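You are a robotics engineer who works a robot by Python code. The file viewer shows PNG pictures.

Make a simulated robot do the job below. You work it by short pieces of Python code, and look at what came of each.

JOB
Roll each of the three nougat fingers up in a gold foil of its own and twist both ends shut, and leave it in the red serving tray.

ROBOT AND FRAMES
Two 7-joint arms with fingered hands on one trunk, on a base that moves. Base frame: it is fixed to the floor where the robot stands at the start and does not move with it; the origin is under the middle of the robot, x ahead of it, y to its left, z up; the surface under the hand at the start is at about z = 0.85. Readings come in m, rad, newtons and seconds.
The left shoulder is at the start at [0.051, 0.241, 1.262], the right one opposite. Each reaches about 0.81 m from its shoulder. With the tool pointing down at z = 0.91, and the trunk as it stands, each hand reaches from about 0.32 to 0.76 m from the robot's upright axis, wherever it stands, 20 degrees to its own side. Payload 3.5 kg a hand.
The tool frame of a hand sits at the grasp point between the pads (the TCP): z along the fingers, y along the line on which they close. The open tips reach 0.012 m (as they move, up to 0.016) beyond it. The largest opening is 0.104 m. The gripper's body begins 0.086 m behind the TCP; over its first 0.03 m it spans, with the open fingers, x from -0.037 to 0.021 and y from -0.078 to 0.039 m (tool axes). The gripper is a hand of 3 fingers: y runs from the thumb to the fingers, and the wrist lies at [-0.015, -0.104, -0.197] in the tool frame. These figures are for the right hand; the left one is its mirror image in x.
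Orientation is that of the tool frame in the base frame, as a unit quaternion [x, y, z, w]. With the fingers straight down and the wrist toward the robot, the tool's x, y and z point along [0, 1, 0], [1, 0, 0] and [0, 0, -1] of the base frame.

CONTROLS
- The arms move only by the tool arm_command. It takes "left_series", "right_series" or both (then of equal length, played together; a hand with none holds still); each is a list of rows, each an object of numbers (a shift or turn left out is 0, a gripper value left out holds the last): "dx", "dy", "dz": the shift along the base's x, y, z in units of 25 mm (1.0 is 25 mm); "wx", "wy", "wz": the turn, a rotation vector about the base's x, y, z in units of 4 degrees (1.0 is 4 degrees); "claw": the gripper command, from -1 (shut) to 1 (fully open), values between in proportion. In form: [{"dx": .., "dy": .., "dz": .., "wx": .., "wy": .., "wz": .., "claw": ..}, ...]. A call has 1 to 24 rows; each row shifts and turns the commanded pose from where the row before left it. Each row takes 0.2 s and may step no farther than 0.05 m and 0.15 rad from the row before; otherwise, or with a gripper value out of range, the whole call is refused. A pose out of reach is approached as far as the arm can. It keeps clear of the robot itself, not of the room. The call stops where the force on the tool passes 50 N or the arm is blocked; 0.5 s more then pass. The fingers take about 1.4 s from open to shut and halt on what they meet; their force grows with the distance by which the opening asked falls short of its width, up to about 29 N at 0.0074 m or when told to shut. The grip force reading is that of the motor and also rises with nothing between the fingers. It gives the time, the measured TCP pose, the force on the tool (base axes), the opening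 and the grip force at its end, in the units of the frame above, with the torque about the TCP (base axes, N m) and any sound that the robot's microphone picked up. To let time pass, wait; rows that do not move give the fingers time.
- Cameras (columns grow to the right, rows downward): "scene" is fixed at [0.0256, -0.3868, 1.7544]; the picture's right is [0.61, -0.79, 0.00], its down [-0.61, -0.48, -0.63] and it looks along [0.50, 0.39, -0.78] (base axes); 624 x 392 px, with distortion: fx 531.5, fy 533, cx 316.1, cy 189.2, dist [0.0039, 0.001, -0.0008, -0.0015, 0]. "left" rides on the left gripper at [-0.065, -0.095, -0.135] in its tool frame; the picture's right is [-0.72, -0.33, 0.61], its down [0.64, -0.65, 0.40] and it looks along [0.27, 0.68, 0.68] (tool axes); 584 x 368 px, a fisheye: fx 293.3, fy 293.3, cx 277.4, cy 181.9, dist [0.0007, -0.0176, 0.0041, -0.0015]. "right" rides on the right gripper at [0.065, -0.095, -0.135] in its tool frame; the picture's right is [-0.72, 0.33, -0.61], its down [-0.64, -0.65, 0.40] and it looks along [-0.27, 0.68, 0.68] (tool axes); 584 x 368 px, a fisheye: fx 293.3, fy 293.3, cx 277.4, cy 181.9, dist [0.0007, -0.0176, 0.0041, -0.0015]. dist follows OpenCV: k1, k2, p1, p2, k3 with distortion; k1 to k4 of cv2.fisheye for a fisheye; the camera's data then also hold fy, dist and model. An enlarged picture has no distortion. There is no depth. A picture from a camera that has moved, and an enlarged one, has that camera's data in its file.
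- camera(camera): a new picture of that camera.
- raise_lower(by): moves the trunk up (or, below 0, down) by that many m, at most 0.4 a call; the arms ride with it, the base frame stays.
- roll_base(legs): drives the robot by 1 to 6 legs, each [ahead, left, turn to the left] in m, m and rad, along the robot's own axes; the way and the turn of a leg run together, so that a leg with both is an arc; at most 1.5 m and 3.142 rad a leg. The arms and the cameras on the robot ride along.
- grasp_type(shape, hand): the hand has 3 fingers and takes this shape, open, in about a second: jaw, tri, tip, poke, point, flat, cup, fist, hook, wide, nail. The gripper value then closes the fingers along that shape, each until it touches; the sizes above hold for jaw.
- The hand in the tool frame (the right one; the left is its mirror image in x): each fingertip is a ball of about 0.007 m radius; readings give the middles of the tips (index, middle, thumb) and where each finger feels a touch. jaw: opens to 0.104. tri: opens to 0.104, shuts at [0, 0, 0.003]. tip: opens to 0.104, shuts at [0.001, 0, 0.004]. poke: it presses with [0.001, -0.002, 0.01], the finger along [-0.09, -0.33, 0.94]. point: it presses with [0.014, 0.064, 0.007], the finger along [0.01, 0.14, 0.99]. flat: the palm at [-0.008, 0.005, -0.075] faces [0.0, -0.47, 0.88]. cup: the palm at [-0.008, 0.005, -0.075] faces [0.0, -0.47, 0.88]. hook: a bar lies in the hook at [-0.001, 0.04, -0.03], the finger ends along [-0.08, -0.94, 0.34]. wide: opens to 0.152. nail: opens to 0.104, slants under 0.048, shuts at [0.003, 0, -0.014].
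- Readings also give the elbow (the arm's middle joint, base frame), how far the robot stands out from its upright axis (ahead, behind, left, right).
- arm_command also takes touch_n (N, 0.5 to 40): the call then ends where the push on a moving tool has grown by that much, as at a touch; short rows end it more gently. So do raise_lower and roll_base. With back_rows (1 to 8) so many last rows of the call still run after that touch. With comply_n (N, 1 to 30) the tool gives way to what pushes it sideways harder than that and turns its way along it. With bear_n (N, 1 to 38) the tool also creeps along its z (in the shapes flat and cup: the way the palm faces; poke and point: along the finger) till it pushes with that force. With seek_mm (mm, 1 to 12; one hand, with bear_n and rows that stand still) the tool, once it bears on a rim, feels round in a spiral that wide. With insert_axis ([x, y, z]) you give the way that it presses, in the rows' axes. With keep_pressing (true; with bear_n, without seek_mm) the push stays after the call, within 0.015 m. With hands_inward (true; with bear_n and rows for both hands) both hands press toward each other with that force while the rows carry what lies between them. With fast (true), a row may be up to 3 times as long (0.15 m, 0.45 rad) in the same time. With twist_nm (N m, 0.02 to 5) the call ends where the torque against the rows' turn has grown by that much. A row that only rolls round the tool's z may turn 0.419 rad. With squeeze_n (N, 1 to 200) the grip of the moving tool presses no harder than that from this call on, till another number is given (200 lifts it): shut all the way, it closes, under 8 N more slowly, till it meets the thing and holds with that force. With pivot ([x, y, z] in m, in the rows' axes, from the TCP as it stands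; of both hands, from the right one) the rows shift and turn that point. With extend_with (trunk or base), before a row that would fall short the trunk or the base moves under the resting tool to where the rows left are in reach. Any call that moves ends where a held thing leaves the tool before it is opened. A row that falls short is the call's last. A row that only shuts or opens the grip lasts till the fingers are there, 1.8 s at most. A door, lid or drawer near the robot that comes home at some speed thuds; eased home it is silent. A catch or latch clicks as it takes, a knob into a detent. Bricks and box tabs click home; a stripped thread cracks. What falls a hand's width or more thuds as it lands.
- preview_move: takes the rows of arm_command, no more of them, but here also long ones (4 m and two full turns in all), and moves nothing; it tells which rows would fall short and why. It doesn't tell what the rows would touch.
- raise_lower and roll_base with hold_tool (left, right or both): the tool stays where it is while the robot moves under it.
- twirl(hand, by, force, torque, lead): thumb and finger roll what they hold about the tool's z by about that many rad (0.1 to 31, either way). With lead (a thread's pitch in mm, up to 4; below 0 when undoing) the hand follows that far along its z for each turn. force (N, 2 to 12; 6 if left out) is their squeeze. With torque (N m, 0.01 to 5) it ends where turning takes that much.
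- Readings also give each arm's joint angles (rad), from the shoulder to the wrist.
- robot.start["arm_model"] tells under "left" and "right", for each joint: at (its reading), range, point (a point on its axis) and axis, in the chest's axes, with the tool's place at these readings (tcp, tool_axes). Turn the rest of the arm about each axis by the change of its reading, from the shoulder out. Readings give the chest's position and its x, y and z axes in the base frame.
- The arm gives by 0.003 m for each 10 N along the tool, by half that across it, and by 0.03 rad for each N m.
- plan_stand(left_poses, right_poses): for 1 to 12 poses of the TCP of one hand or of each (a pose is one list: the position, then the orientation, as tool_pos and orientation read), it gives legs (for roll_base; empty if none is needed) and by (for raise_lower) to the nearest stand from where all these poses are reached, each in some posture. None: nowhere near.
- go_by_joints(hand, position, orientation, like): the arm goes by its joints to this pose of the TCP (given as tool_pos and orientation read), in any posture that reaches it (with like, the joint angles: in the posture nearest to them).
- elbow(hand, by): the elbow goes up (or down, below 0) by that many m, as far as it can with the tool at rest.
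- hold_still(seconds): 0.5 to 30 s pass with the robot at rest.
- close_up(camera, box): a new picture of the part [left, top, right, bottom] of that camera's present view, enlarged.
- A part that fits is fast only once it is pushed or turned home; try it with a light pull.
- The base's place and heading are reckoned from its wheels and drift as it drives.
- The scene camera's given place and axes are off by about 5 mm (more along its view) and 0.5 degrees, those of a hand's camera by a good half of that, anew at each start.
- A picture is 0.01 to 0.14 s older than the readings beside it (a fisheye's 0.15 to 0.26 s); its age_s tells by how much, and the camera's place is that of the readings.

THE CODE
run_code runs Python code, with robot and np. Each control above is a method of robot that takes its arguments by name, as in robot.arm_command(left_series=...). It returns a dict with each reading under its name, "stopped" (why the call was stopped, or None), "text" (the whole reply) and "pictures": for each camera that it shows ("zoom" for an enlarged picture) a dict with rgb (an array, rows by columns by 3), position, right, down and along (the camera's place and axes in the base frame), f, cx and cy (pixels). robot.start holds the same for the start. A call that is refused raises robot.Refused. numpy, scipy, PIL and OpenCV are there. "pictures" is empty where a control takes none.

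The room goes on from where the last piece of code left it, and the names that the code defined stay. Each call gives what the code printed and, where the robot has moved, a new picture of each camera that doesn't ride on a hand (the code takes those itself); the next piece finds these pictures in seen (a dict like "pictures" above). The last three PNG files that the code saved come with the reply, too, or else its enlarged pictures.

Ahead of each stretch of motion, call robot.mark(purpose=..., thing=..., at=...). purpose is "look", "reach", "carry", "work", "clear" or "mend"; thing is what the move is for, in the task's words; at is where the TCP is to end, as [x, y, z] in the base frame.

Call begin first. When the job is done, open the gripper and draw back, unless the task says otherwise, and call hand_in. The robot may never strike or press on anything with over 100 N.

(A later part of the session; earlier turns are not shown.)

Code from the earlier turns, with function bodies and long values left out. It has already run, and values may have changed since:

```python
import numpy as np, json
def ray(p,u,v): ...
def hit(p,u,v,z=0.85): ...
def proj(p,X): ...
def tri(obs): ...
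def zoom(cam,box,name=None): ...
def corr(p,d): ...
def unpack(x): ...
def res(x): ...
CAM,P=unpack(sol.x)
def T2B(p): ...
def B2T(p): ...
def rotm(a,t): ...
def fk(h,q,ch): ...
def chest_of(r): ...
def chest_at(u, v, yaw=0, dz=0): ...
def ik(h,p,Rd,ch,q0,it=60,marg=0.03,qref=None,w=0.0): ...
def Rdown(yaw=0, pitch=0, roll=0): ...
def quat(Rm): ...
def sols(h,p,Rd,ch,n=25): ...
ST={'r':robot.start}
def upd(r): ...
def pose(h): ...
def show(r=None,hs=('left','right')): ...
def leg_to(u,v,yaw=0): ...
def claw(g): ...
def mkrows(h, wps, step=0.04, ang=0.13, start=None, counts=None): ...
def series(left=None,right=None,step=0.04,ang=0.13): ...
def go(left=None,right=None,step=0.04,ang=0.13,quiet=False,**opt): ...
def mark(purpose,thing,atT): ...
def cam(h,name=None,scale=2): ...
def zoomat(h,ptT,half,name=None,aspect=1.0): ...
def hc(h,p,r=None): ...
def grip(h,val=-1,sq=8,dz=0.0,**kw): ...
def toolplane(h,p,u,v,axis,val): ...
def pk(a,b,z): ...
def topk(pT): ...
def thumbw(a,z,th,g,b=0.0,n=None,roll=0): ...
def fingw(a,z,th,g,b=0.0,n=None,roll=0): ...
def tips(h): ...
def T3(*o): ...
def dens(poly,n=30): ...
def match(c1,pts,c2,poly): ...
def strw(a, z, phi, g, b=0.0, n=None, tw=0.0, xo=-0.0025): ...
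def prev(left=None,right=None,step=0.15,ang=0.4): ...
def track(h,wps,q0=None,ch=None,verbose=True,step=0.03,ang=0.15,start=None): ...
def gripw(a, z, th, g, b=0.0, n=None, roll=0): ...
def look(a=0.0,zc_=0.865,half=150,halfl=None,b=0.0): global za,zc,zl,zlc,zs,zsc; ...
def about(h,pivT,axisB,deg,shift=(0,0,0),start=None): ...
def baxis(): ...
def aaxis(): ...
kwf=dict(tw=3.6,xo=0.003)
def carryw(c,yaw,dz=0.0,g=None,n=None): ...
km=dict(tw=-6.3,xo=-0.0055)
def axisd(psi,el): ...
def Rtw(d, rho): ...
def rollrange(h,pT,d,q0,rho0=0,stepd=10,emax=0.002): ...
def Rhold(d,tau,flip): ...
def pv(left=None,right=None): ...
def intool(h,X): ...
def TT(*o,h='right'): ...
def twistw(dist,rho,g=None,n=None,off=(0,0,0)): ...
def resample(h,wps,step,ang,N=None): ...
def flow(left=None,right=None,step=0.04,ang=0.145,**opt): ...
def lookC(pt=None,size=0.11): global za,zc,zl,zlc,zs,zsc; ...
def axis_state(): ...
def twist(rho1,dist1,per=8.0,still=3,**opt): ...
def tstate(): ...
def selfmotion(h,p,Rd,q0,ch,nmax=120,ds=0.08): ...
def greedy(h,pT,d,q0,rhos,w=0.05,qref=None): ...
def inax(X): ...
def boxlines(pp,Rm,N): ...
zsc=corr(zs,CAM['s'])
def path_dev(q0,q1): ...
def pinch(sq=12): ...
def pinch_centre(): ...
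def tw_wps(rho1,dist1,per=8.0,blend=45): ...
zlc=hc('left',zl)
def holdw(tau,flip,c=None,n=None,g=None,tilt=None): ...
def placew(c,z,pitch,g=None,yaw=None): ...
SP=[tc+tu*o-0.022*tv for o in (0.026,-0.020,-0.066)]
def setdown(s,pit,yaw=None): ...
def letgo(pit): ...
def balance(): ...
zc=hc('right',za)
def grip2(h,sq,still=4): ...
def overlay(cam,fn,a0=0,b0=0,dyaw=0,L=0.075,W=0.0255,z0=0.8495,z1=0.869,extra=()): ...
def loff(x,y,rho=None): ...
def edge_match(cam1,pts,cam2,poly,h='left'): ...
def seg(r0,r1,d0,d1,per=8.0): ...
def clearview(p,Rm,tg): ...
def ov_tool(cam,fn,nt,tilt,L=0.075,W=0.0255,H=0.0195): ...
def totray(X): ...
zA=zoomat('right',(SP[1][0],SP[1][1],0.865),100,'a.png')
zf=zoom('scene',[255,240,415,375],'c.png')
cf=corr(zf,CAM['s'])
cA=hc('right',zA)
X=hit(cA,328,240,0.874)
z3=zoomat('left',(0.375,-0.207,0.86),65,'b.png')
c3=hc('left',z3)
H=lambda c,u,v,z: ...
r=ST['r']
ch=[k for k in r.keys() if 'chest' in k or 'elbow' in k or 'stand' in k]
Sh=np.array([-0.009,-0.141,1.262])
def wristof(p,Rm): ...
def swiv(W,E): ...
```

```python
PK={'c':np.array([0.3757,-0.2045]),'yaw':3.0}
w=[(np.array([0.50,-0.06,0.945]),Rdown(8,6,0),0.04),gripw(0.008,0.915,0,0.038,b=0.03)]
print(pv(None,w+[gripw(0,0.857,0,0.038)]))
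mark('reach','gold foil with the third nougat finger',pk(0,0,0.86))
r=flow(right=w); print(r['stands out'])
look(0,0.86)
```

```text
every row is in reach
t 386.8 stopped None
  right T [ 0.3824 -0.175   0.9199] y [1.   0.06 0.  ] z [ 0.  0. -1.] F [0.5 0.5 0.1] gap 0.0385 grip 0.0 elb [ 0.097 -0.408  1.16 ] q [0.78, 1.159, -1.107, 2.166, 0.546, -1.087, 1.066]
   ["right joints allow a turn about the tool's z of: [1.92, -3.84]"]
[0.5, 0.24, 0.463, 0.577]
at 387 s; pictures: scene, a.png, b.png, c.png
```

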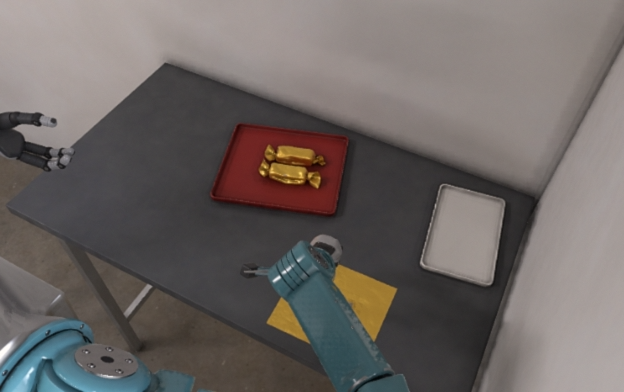

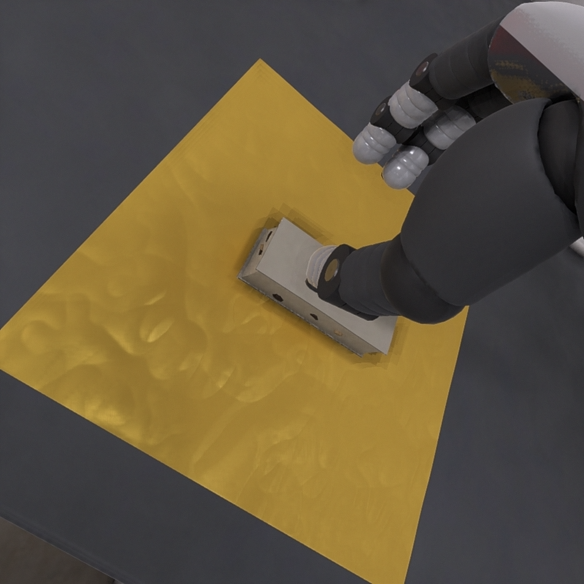

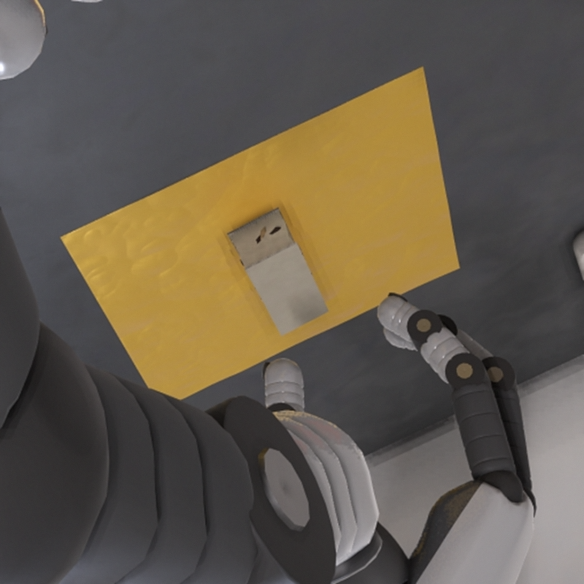

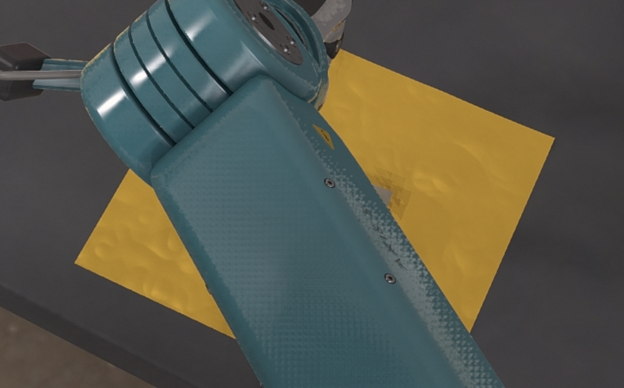

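```python
print('corners',T3((zc,256,272),(zlc,245,268)),T3((zc,283,217),(zlc,297,243)),T3((zc,389,353),(zlc,281,335)))
print([topk(B2T(hit(zc,u,v,0.8688))).round(4).tolist() for u,v in ((256,272),(283,217),(389,353))])
print('foil',T3((zc,260,58),(zlc,423,67)),T3((zlc,60,237),(zsc,75,262)),T3((zlc,459,267),(zsc,555,138)))
print(r['chest position'],r['chest axes'])
mark('reach','gold foil with the third nougat finger',pk(0,0,0.86))
r=upd(robot.elbow(hand='right',by=-0.11)); show(r,['right']); print(r['stands out'],r['chest axes'])
```

```text
corners (array([-0.0131,  0.034 ,  0.8648]), [0.0001, 0.0001]) (array([0.0126, 0.0368, 0.8666]), [0.0003, 0.0003]) (array([-0.0102, -0.0395,  0.8664]), [0.0013, 0.0013])
[[-0.0148, 0.0352, 0.8688], [0.0118, 0.0373, 0.8688], [-0.0099, -0.0386, 0.8688]]
foil (array([0.0921, 0.0901, 0.847 ]), [0.0002, 0.0002]) (array([-0.0774,  0.0955,  0.8475]), [0.0003, 0.0003]) (array([ 0.0874, -0.0996,  0.8466]), [0.0005, 0.0005])
[-0.0411, 0.0948, 1.2654] [[0.9804, 0.1776, -0.0849], [-0.1782, 0.984, -0.0002], [0.0835, 0.0153, 0.9964]]
t 388.2 stopped None
  right T [ 0.3828 -0.1754  0.9202] y [1.   0.06 0.  ] z [ 0.  0. -1.] F [ 0.4 -0.4 -0.1] gap 0.0392 grip 0.1 elb [ 0.054 -0.349  1.051] q [0.229, 0.799, -0.34, 2.161, 0.489, -1.337, 0.6]
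[0.5, 0.24, 0.464, 0.527] [[0.9805, 0.1775, -0.0847], [-0.1782, 0.984, -0.0001], [0.0833, 0.0152, 0.9964]]
at 388 s; pictures: scene
```

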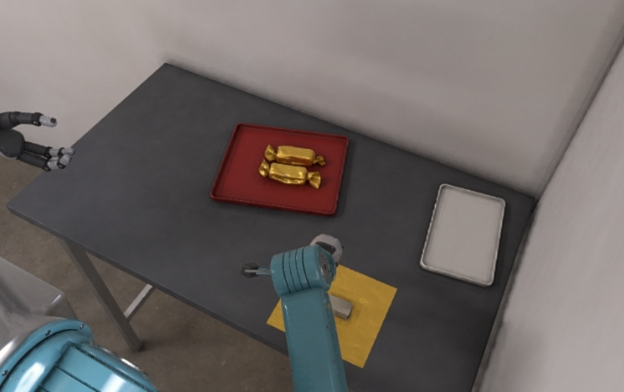

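```python
PK={'c':pk(0.0045,-0.001,0)[:2],'yaw':1.2}
r=go(right=[gripw(0,0.885,0,0.044,b=0.003,n=2)],quiet=True); print(r['stands out'],B2T(np.array(r['right_elbow'])))
if r['stands out'][3]<0.555 and not r['stopped']:
    r=go(right=[gripw(0,0.860,0,0.044,b=0.003,n=3)],touch_n=2); print(r['stands out'],tips('right'))
look(0,0.86)
```

```text
[0.499, 0.24, 0.463, 0.533] [ 0.0379 -0.3553  1.0541]
t 390.5 stopped None
  right T [ 0.3804 -0.203   0.8653] y [1.   0.01 0.  ] z [ 0.   -0.01 -1.  ] F [-0.5 -0.4  0.3] gap 0.0433 grip 0.1 elb [ 0.03  -0.347  1.048] q [0.117, 0.794, -0.335, 2.033, 0.408, -1.152, 0.595]
   ["right joints allow a turn about the tool's z of: [1.92, -3.665]"]
[0.5, 0.24, 0.463, 0.526] [array([0.0288, 0.0074, 0.8613]), array([ 0.029 , -0.0089,  0.8617]), array([-0.0295,  0.0028,  0.8615])]
at 390 s; pictures: scene, a.png, b.png, c.png
```

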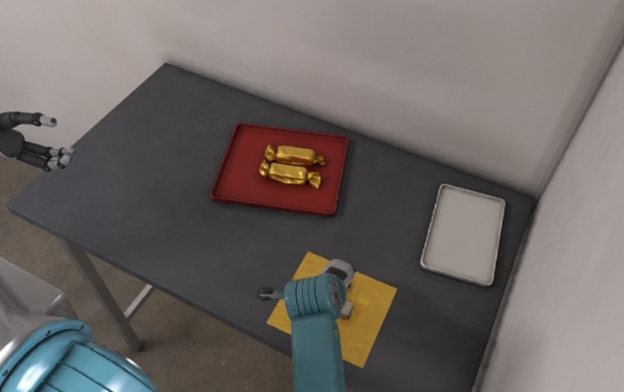

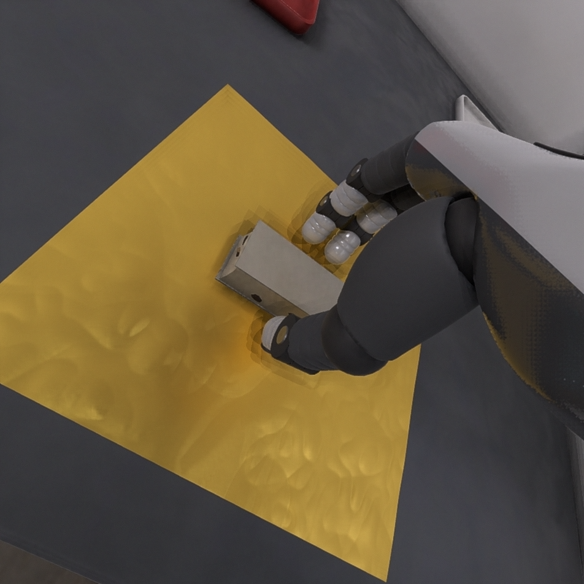

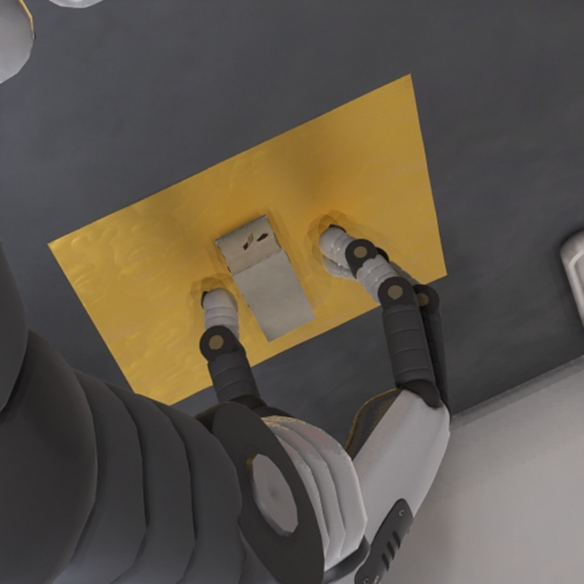

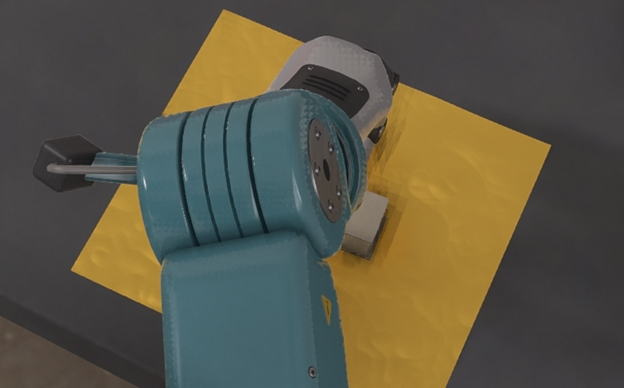

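```python
mark('work','third nougat finger',pk(0,0.003,0.864))
r=grip2('right',3,still=2); print(r['right_fingertips'])
look(0,0.86)
```

```text
t 392.2 stopped None
  right T [ 0.3804 -0.203   0.8657] y [1.   0.01 0.  ] z [ 0.   -0.01 -1.  ] F [-0.3  0.7  1.2] gap 0.0219 grip 2.9 elb [ 0.03  -0.347  1.048] q [0.117, 0.794, -0.335, 2.033, 0.407, -1.154, 0.597]
   ['right_touch: [[0.0066, 0.0116, 0.0043], [-0.0115, 0.012, 0.0036], [0.0007, -0.0138, 0.0035]]', "right joints allow a turn about the tool's z of: [1.92, -3.665]"]
[array([0.0181, 0.0078, 0.8621]), array([ 0.0175, -0.0094,  0.862 ]), array([-0.0202,  0.0028,  0.8628])]
[[0.0058, 0.0178, 0.0036], [-0.0114, 0.0174, 0.0038], [0.0004, -0.0204, 0.0029]]
at 392 s; pictures: scene, a.png, b.png, c.png
```

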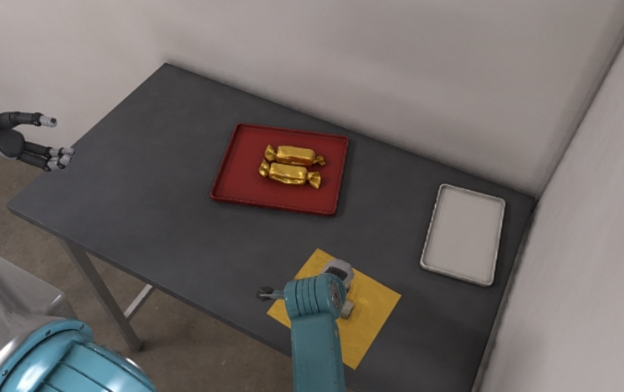

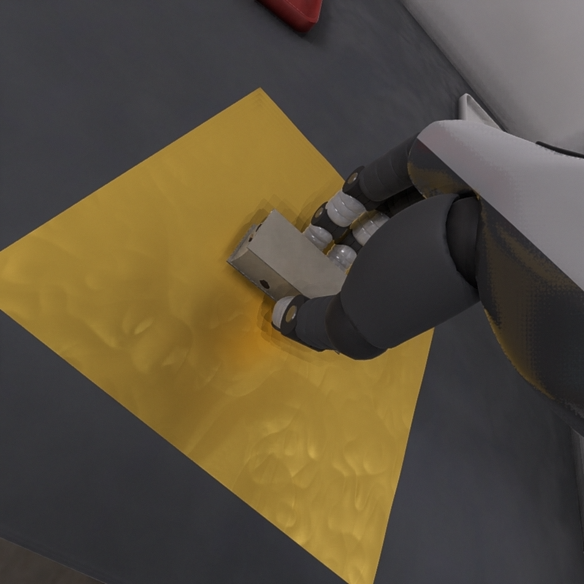

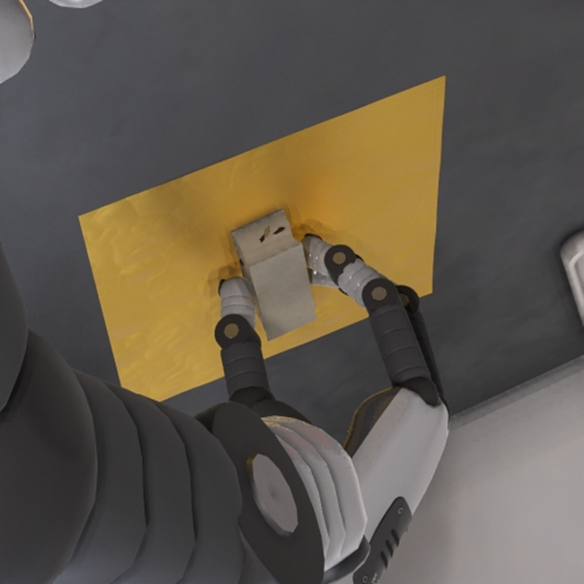

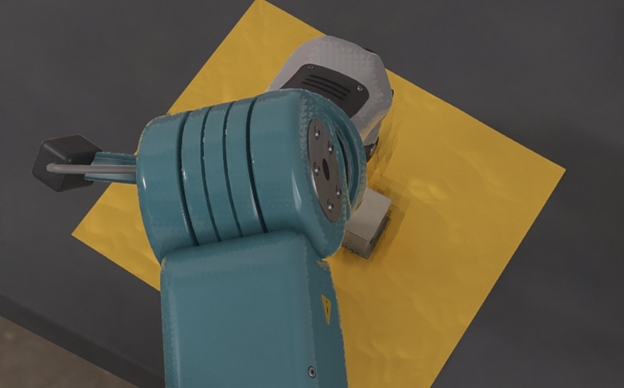

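```python
F=np.array([T3((zc,260,88),(zlc,445,75))[0],T3((zlc,79,216),(zsc,71,234))[0],T3((zlc,433,292),(zsc,566,170))[0]]); print(F)
fc=(F[1]+F[2])/2; fy=np.degrees((np.arctan2(F[0][1]-F[1][1],F[0][0]-F[1][0])+np.arctan2(-(F[0][0]-F[2][0]),F[0][1]-F[2][1]))/2); print('foil centre',fc,'yaw',fy)
N=[T3((zc,247,247),(zlc,249,267)),T3((zc,274,209),(zlc,301,243)),T3((zlc,316,319),(zsc,392,201)),T3((zlc,268,340),(zsc,371,238))]; print(N)
N=np.array([n[0] for n in N]); nc=N.mean(0); d=(N[0]+N[1]-N[2]-N[3]); ny=np.degrees(np.arctan2(-d[0],d[1])); print(nc,ny)
```

```text
[[ 0.0995  0.0814  0.8485]
 [-0.0684  0.1032  0.848 ]
 [ 0.0759 -0.1079  0.8474]]
foil centre [ 0.0037 -0.0023  0.8477] yaw -7.252120482585622
[(array([-0.0106,  0.0383,  0.8681]), [0.0009, 0.0009]), (array([0.0147, 0.0372, 0.868 ]), [0.0011, 0.0011]), (array([ 0.0102, -0.0373,  0.8669]), [0.0004, 0.0004]), (array([-0.0139, -0.036 ,  0.8673]), [0.0014, 0.0014])]
[0.0001 0.0006 0.8676] -3.000661413462149
at 392 s; pictures: none, as the robot has not moved
```

```python
c0=pk(0.0,0.0006,0)[:2]; c1=pk(0.0035,-0.0023,0)[:2]; y0=PK['yaw']-2.6; y1=PK['yaw']-7.25
GR=dict(yaw=y0,d=B2T(pose('right')[0])-np.array([*c0,0.849]),R=pose('right')[1])
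mark('work','third nougat finger',carryw(c1,y1)[0])
r=go(right=[carryw(c0,y0,0.0035,n=1),carryw(c1,y1,0.0035,n=2),carryw(c1,y1,-0.0008,n=2)]); print(r['stands out'])
PK={'c':c1,'yaw':y1}
look(0,0.86)
```

```text
t 393.6 stopped None
  right T [ 0.3852 -0.2052  0.8627] y [ 1.   -0.06  0.  ] z [ 0.   -0.01 -1.  ] F [-0.2  0.4  3.5] gap 0.0223 grip 3.3 elb [ 0.032 -0.342  1.039] q [0.129, 0.759, -0.332, 2.019, 0.358, -1.194, 0.646]
   ['right_touch: [[0.0069, 0.012, 0.004], [-0.0114, 0.0105, 0.004], [-0.0003, -0.0142, 0.0034]]', "right joints allow a turn about the tool's z of: [1.92, -3.665]"]
[0.496, 0.24, 0.463, 0.518]
at 394 s; pictures: scene, a.png, b.png, c.png
```

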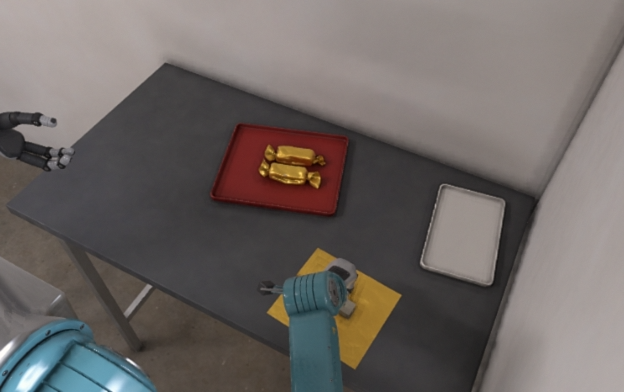

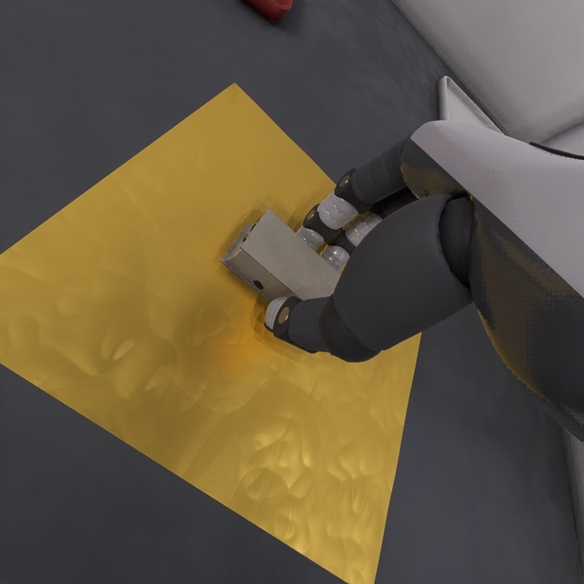

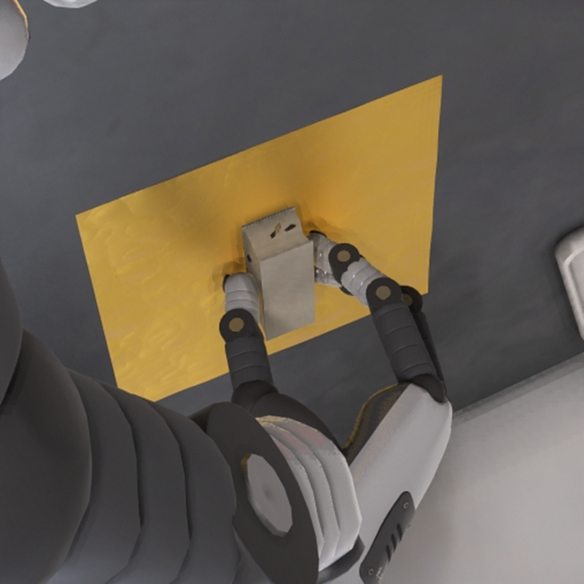

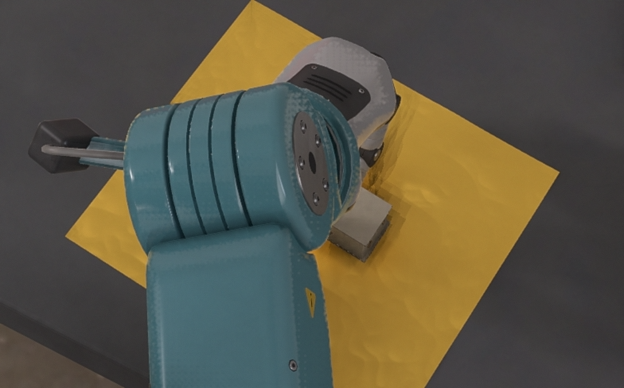

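```python
c2=np.array([0.321,0.03]); 
GR=dict(yaw=y1,d=B2T(pose('right')[0])-np.array([*c1,0.849]),R=pose('right')[1])
n=14; s=[(1-np.cos(np.pi*i/n))/2 for i in range(1,n+1)]
w=[carryw(np.array([c1[0]+(c2[0]-c1[0])*f**1.5,c1[1]+(c2[1]-c1[1])*f]),y1*(1-f),0,n=1) for f in s]
print(pv(None,w))
mark('carry','gold foil with the third nougat finger',w[-1][0])
r=go(right=w,bear_n=2); print(r['stands out'])
PK={'c':c2,'yaw':0.0}
look(0,0.86)
```

```text
every row is in reach
t 397.0 stopped None
  right T [0.3225 0.0328 0.8619] y [1.   0.04 0.01] z [ 0.01  0.   -1.  ] F [ 0.3 -0.4  2.5] gap 0.0231 grip 3.0 elb [ 0.049 -0.188  0.971] q [0.197, 0.236, -0.798, 2.098, -0.213, -1.541, 0.77]
   ['right_touch: [[0.0078, 0.0141, 0.0071], [-0.0099, 0.0117, 0.0038], [0.0, -0.0175, 0.0052]]', "right joints allow a turn about the tool's z of: [0.698, -4.363]"]
[0.434, 0.24, 0.463, 0.36]
at 397 s; pictures: scene, a.png, b.png, c.png
```

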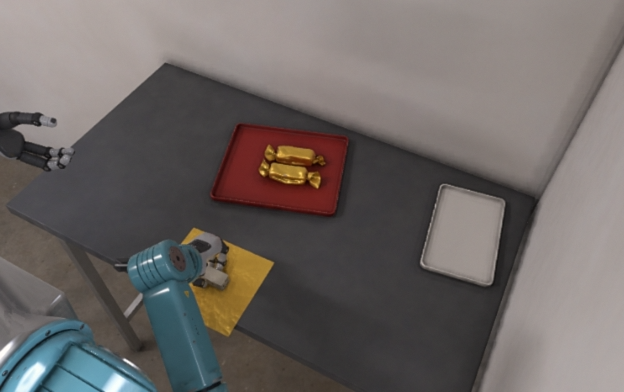

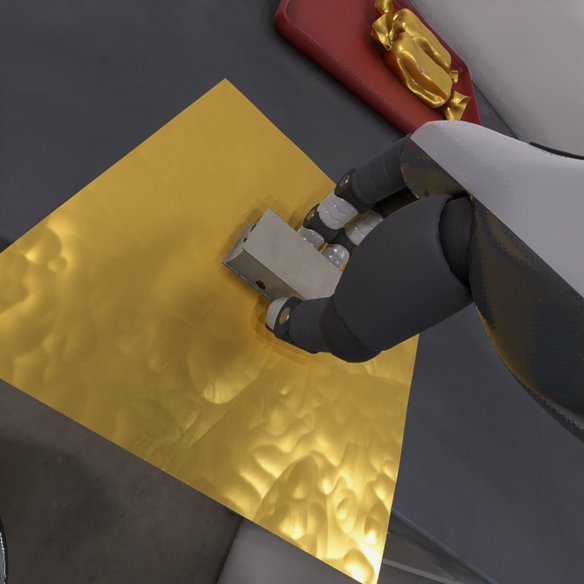

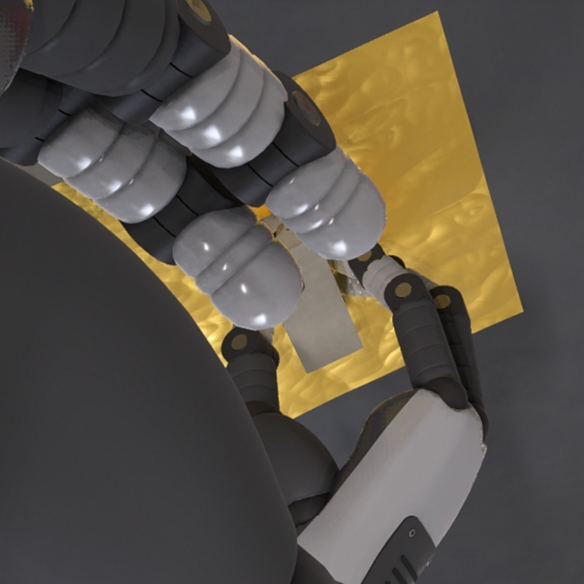

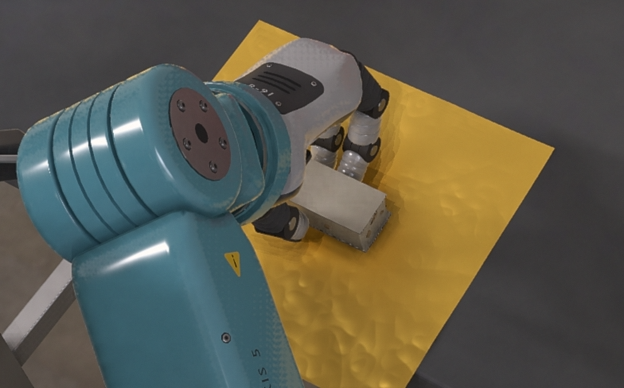

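```python
F=[T3((zc,225,78),(zlc,437,11),(zsc,260,20)),T3((zlc,523,311),(zsc,555,148))]; print(F)
N=[T3((zlc,362,347),(zsc,386,194)),T3((zlc,306,373),(zsc,361,234))]; print(N)
print([topk(B2T(hit(zc,u,v,0.868))).round(4).tolist() for u,v in ((242,247),(269,208))])
print([topk(B2T(hit(zc,u,v,0.848))).round(4).tolist() for u,v in ((0,380),(370,590))])
print(km,kwf)
```

```text
[(array([0.0833, 0.0982, 0.8485]), [0.0018, 0.0009, 0.0012]), (array([ 0.088 , -0.0925,  0.8489]), [0.0004, 0.0004])]
[(array([ 0.0138, -0.0367,  0.8703]), [0.0, 0.0]), (array([-0.0112, -0.038 ,  0.8697]), [0.0, 0.0])]
[[-0.0116, 0.0376, 0.868], [0.0138, 0.0378, 0.868]]
[[-0.0854, 0.0686, 0.848], [-0.0817, -0.0888, 0.848]]
{'tw': -6.3, 'xo': -0.0055} {'tw': 3.6, 'xo': 0.003}
at 397 s; pictures: none, as the robot has not moved
```

```python
PK={'c':pk(0.0012,0,0)[:2],'yaw':0.8}
p0=B2T(pose('right')[0])
w0=[(p0+[0,0,0.002],None,0.038,3),(p0+[0,0,0.03],None,0.042,1)]
w1=[strw(-0.06,0.905,25,0.045,**km),strw(-0.108,0.870,45,0.045,**km)]
w2=[strw(-0.106,0.836,50,0.045,n=2,**km),strw(-0.069,0.835,50,0.045,n=2,**km)]
w3=[strw(-0.067,0.865,48,0.045,**km),strw(-0.051,0.885,43,0.045,**km),strw(-0.030,0.897,35,0.05,**km),strw(-0.006,0.899,27,0.058,**km),strw(0.005,0.889,20,0.062,**km),strw(0.009,0.882,10,0.062,**km)]
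w4=[strw(0.012,0.884,6,0.062,**kwf),strw(0.021,0.878,0,0.062,**kwf),strw(0.022,0.8635,-6,0.062,**kwf)]
ok=prev(None,w0+w1+w2+w3+w4)
if ok:
    mark('reach','near edge of the gold foil',w2[-1][0])
    r=go(right=w0,quiet=True)
    r=flow(right=w1); print(r['stands out'],tips('right'))
    look(-0.06,0.85)
```

```text
preview 19 rows: every row is in reach
t 402.2 stopped None
  right T [0.2084 0.0285 0.8692] y [-0.09  0.99 -0.08] z [ 0.71  0.   -0.71] F [ 0.3 -0.8 -0.3] gap 0.0437 grip 0.1 elb [ 0.019 -0.347  1.041] q [0.152, 0.84, -1.239, 2.414, -0.213, -0.838, -0.412]
   ["right joints allow a turn about the tool's z of: [0.873, -1.047]"]
[0.398, 0.24, 0.463, 0.516] [array([-0.1177,  0.0281,  0.8592]), array([-0.1053,  0.0306,  0.8714]), array([-0.1096, -0.0294,  0.8705])]
at 402 s; pictures: scene, a.png, b.png, c.png
```

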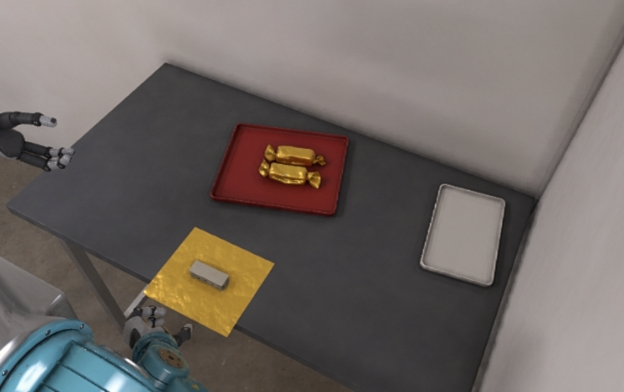

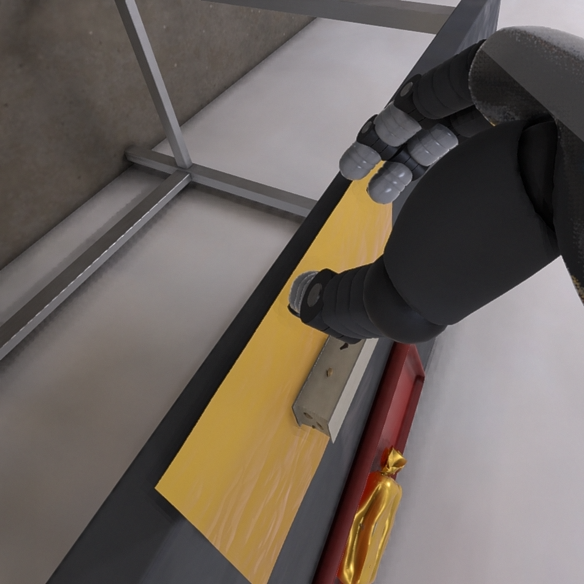

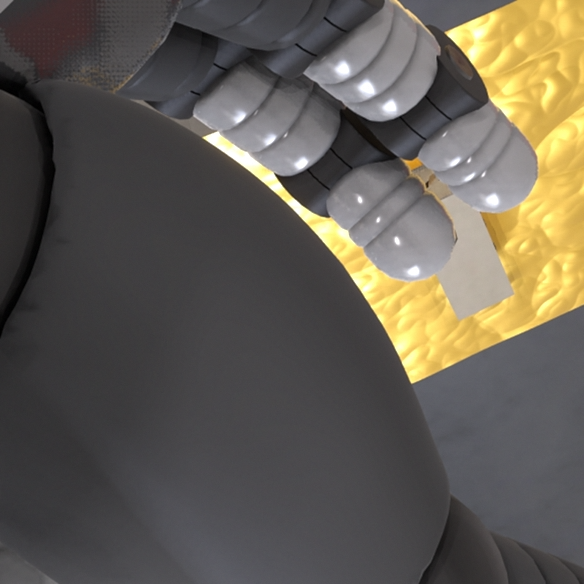

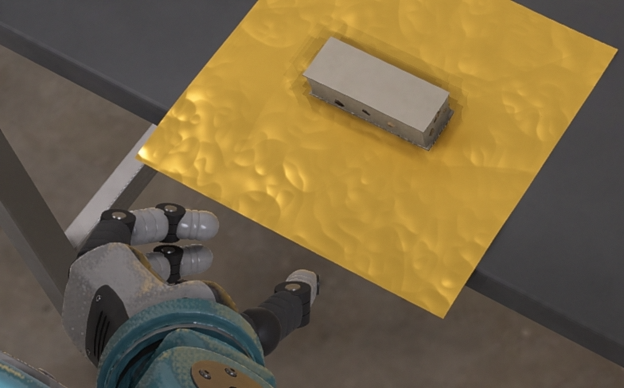

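```python
e=T3((zc,155,488),(zsc,443,318)); print(e, topk(B2T(hit(zsc,136,157,e[0][2]))))
print(T3((zc,333,442),(zsc,424,131)),T3((zlc,513,293),(zsc,450,92)))
if e[0][2]>0.845:
    mark('work','near flap of the gold foil',w3[-1][0])
    r=go(right=w2,quiet=True,touch_n=4); print(r['stopped'],tips('right'))
    if not r['stopped']:
        r=go(right=[x+(2,) for x in w3[:4]],step=0.03); print(tips('right'))
    look(-0.01,0.865)
```

```text
(array([-0.0865, -0.0936,  0.8492]), [0.0002, 0.0002]) [-0.0837  0.0949  0.8492]
(array([-0.015 , -0.0426,  0.8758]), [0.0019, 0.0019]) (array([ 0.0132, -0.0368,  0.8675]), [0.0002, 0.0002])
None [array([-0.0783,  0.0268,  0.8235]), array([-0.0671,  0.0294,  0.8368]), array([-0.071 , -0.0306,  0.8353])]
t 407.6 stopped None
  right T [0.3088 0.0295 0.9007] y [-0.11  0.99 -0.05] z [ 0.45  0.01 -0.89] F [-0.4  0.1 -0.3] gap 0.0565 grip 0.0 elb [ 0.142 -0.331  1.082] q [0.717, 0.782, -1.201, 2.21, 0.74, -0.932, -0.552]
   ["right joints allow a turn about the tool's z of: [1.571, -3.665]"]
[array([-0.0209,  0.0355,  0.8928]), array([-0.0059,  0.0369,  0.9007]), array([-0.0079, -0.0364,  0.9   ])]
at 408 s; pictures: scene, a.png, b.png, c.png
```

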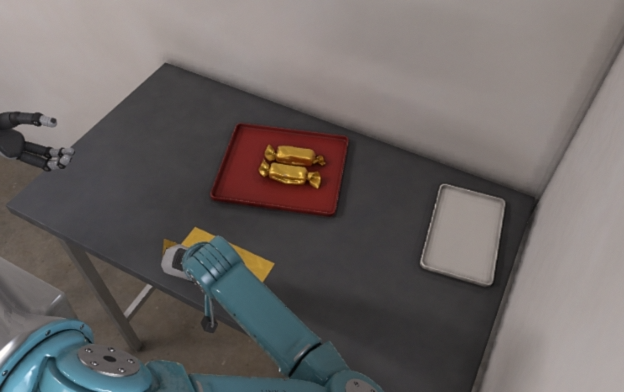

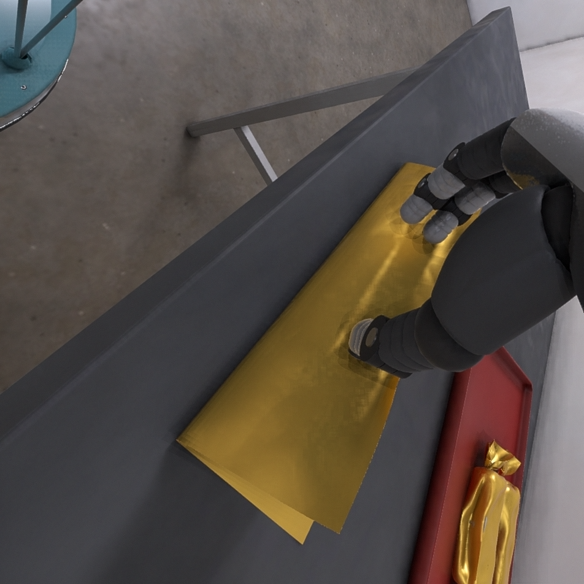

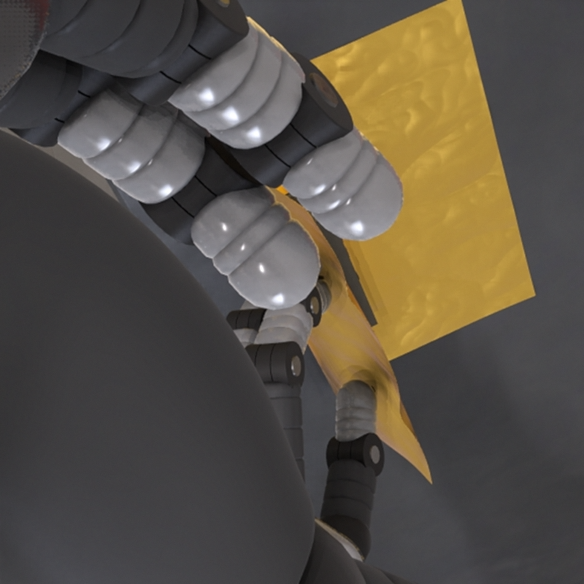

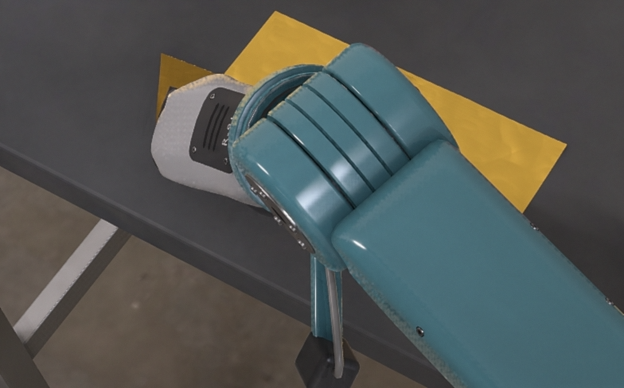

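```python
print(T3((zlc,535,295),(zsc,567,145),(zc,303,544)),T3((zc,339,534),(zlc,432,484)))
mark('work','near flap of the gold foil',w4[-1][0])
r=go(right=[x+(2,) for x in w3[4:]]+[w4[0]+(1,),w4[1]+(2,),w4[2]+(2,)],touch_n=6); print(tips('right'))
look(0.0,0.865)
```

```text
(array([ 0.0835, -0.0948,  0.85  ]), [0.0009, 0.0011, 0.0014]) (array([ 0.0056, -0.0912,  0.916 ]), [0.0008, 0.0008])
Traceback (most recent call last):
  File "code164", line 3, in <module>
    r=go(right=[x+(2,) for x in w3[4:]]+[w4[0]+(1,),w4[1]+(2,),w4[2]+(2,)],touch_n=6); print(tips('right'))
  File "code8", line 32, in go
    r=upd(robot.arm_command(**{k:v[i:i+24] for k,v in kw.items()},**opt))
          ~~~~~~~~~~~~~~~~~^^^^^^^^^^^^^^^^^^^^^^^^^^^^^^^^^^^^^^^^^^^^^
Refused: row 5 steps farther than a row can; nothing moved
at 408 s; pictures: scene
```

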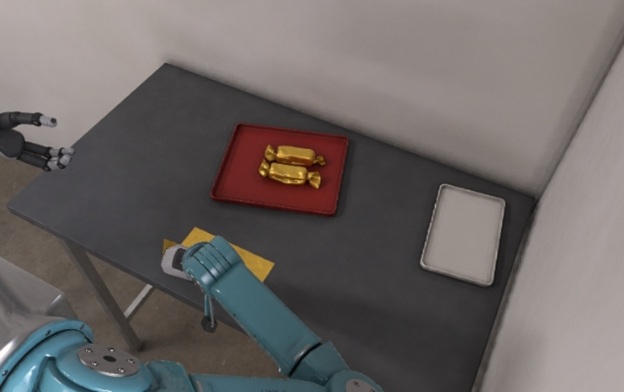

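```python
r=go(right=[x+(2,) for x in w3[4:]+w4],touch_n=6); print(tips('right'))
look(0.0,0.865)
```

```text
t 410.6 stopped None
  right T [0.3496 0.0304 0.8655] y [ 0.05  1.   -0.01] z [-0.1 -0.  -1. ] F [ 0.4 -0.6 -0.3] gap 0.0609 grip 0.0 elb [ 0.197 -0.286  1.087] q [0.89, 0.583, -1.171, 1.642, 1.414, -1.073, -0.675]
   ["right joints allow a turn about the tool's z of: [2.094, -2.443]"]
[array([0.0232, 0.0374, 0.8616]), array([0.0407, 0.0375, 0.86  ]), array([ 0.0256, -0.0387,  0.8629])]
at 411 s; pictures: scene, a.png, b.png, c.png
```

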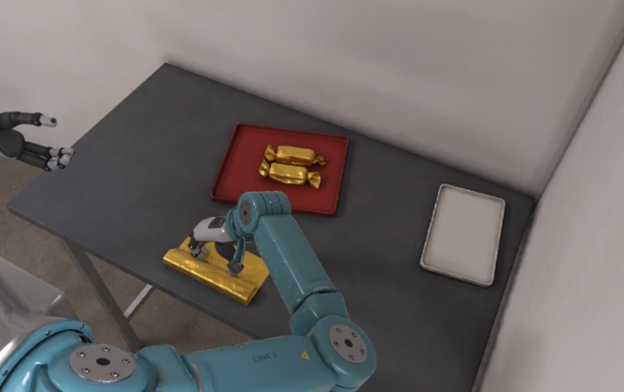

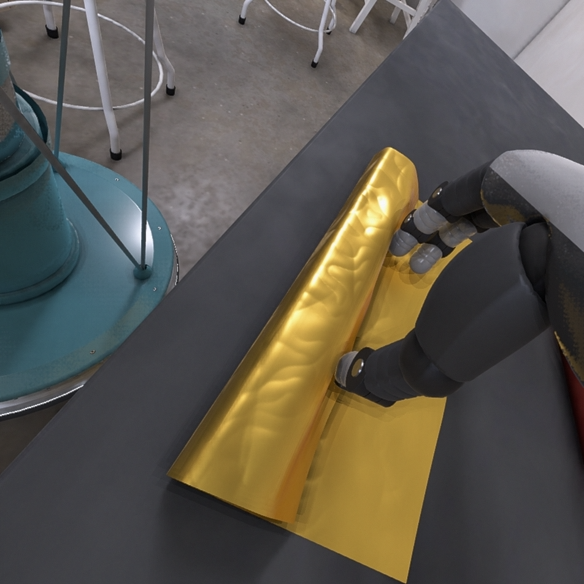

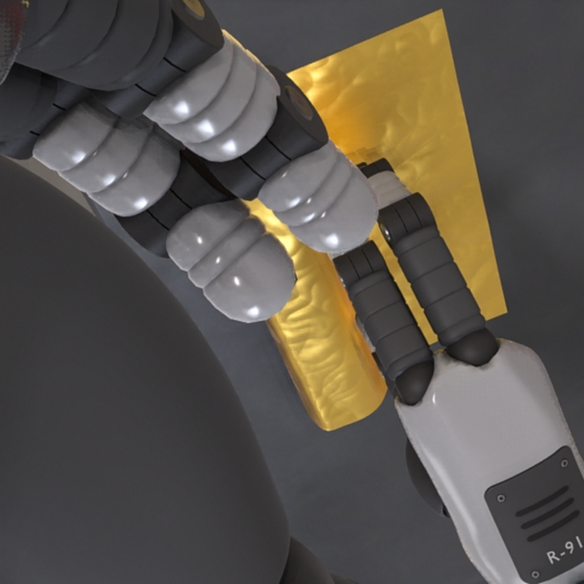

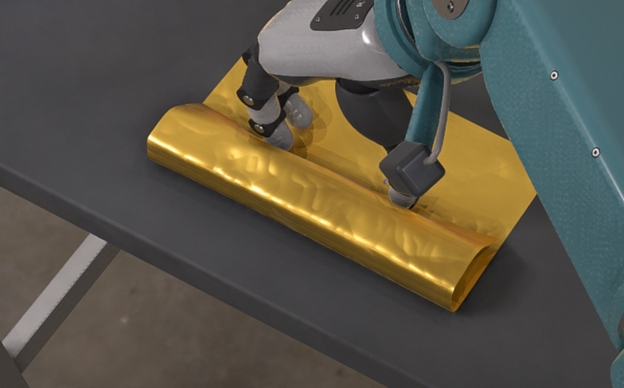

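```python
print('far corners',T3((zc,406,584),(zlc,507,313)),topk(B2T(hit(zlc,442,9,0.8495))))
print('tube',T3((zc,168,473),(zsc,454,311)),T3((zc,293,522),(zsc,491,246)),T3((zc,388,148),(zsc,148,140)))
overlay(zc,'a.png'); overlay(zsc,'c.png')
```

```text
far corners (array([ 0.0807, -0.0968,  0.8495]), [0.0001, 0.0001]) [0.0878 0.0928 0.8495]
tube (array([-0.0185, -0.0934,  0.8514]), [0.0007, 0.0007]) (array([ 0.0245, -0.0921,  0.8518]), [0.0023, 0.0023]) (array([-0.0116,  0.0975,  0.8651]), [0.0006, 0.0006])
at 411 s; pictures: a.png, c.png
```

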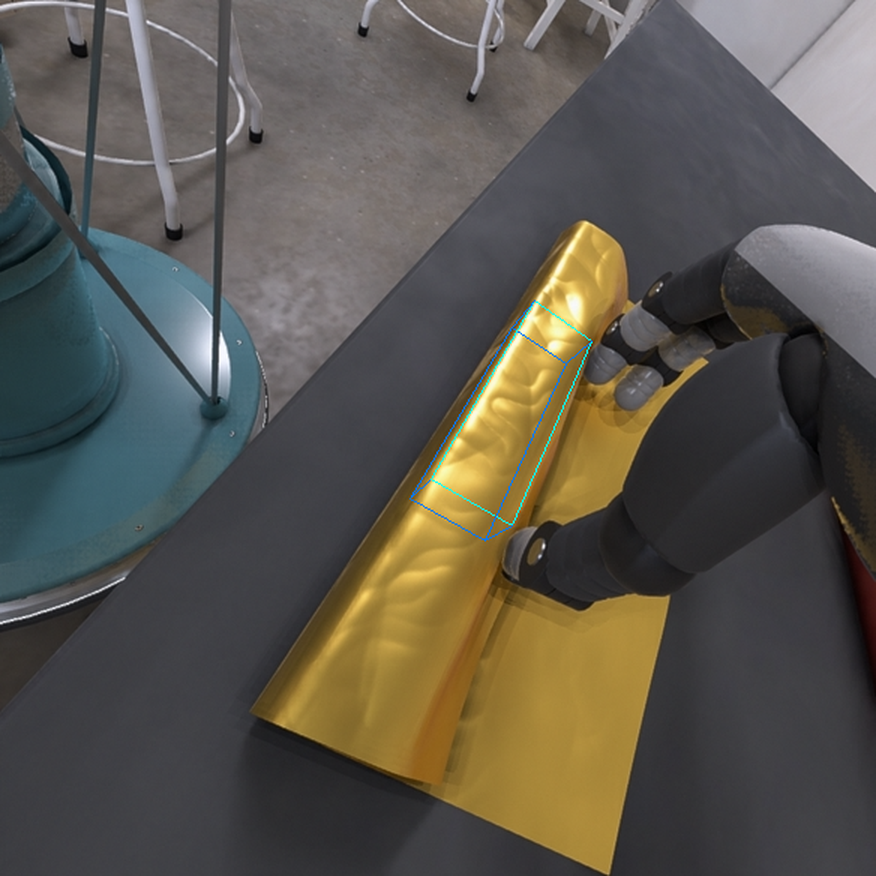

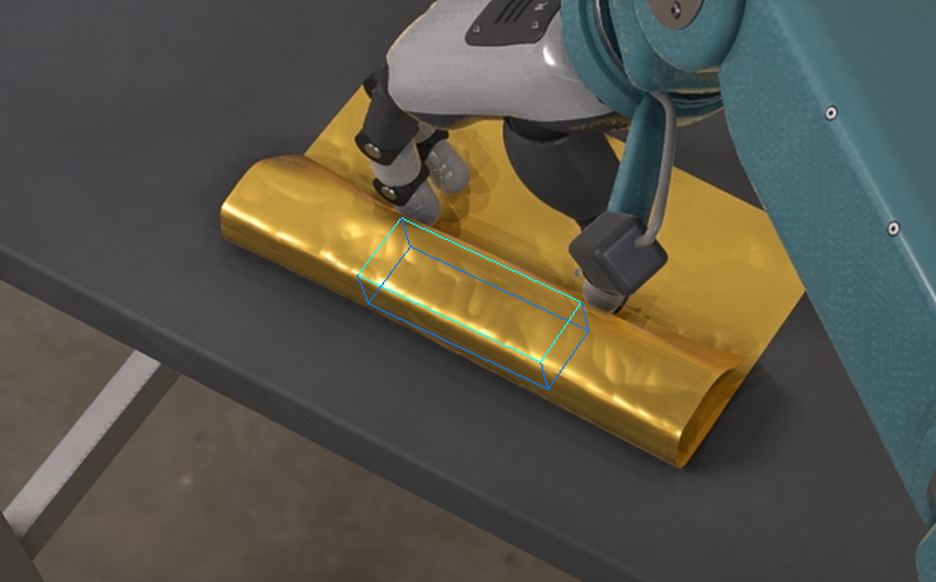

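```python
w=[strw(0.028,0.90,0,0.062,**kwf)]
PK={'c':pk(-0.0005,-0.001,0)[:2],'yaw':PK['yaw']-2.2}
w+=[gripw(0.001,0.898,0,0.046,b=0.001)]
mark('reach','nougat finger in its foil',pk(0.001,0.001,0.865))
r=flow(right=w,quiet=True)
if not r['stopped']: r=go(right=[gripw(0.001,0.880,0,0.044,b=0.001,n=1),gripw(0.001,0.8615,0,0.044,b=0.001,n=3)],touch_n=2.5)
print(tips('right'))
look(0.0,0.865)
```

```text
t 415.4 stopped None
  right T [0.3231 0.0303 0.8644] y [ 1.   -0.02  0.01] z [ 0.01 -0.   -1.  ] F [-0.1 -0.6 -1.2] gap 0.0438 grip 0.1 elb [ 0.119 -0.236  1.003] q [0.487, 0.414, -1.115, 2.103, -0.059, -1.639, 1.169]
   ["right joints allow a turn about the tool's z of: [0.698, -4.538]"]
[array([0.0303, 0.0074, 0.8604]), array([ 0.0308, -0.0093,  0.8605]), array([-0.0287,  0.0006,  0.8613])]
at 415 s; pictures: scene, a.png, b.png, c.png
```

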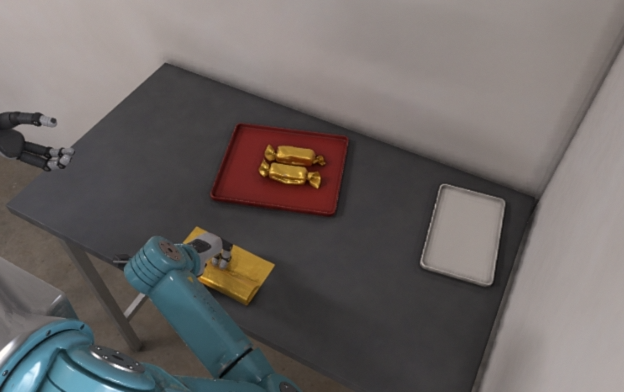

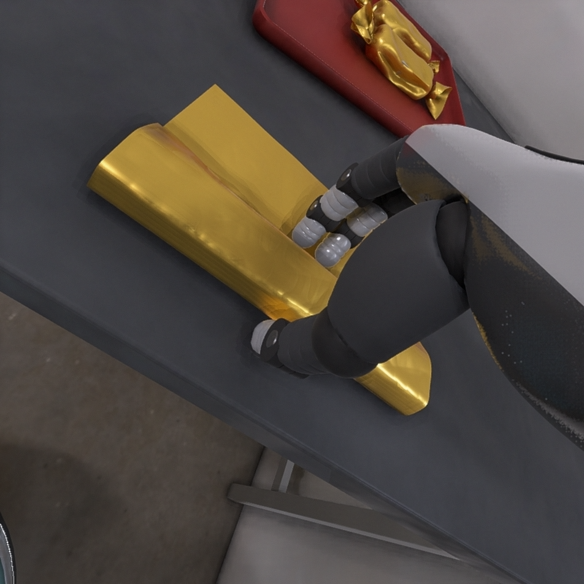

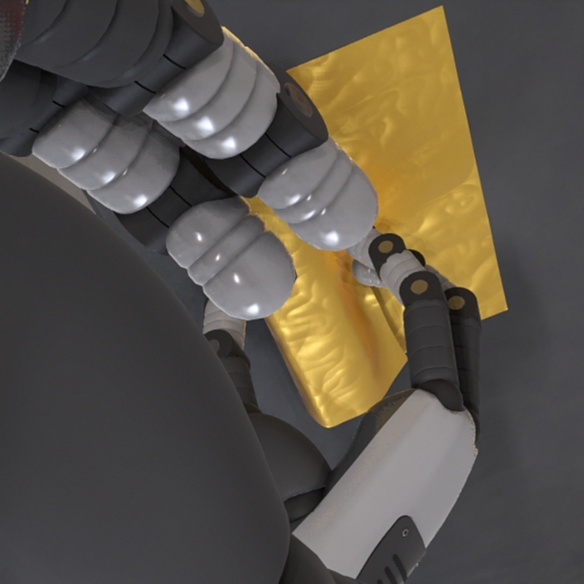

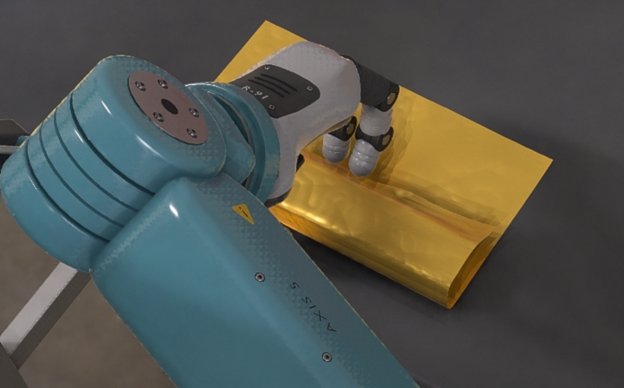

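```python
r=grip2('right',6,still=2); t=np.array(tips('right')); ac=((t[0][0]+t[1][0])/2+t[2][0])/2; print(ac)
PK['c']=pk(ac,0,0)[:2]
GR=dict(yaw=PK['yaw'],d=B2T(pose('right')[0])-np.array([*PK['c'],0.849]),R=pose('right')[1])
for ue in (0.327,0.333):
    ws=[carryw((0.335,0.037),20,0.002),carryw((0.348,0.04),55,0.002),carryw((0.352,0.04),90,0.002),carryw((0.348,0.036),135,0.002),carryw((ue,0.03),179,0.002)]
    print(ue,prev(None,ws))
look(0,0.865)
```

```text
t 417.0 stopped None
  right T [0.3232 0.0315 0.8662] y [ 1.   -0.02  0.01] z [ 0.01 -0.   -1.  ] F [-0.1  0.8  2.2] gap 0.0172 grip 6.1 elb [ 0.119 -0.236  1.003] q [0.487, 0.414, -1.115, 2.103, -0.058, -1.641, 1.169]
   ['right_touch: [[0.0064, 0.0074, 0.005], -, [-0.0002, -0.0188, 0.0043]]', "right joints allow a turn about the tool's z of: [0.698, -4.538]"]
[array([0.0139, 0.0079, 0.8605]), array([ 0.016 , -0.0089,  0.8613]), array([-0.0247,  0.0025,  0.8622])]
-0.004875
preview 9 rows: every row is in reach
0.327 True
preview 9 rows: every row is in reach
0.333 True
at 418 s; pictures: scene, a.png, b.png, c.png
```

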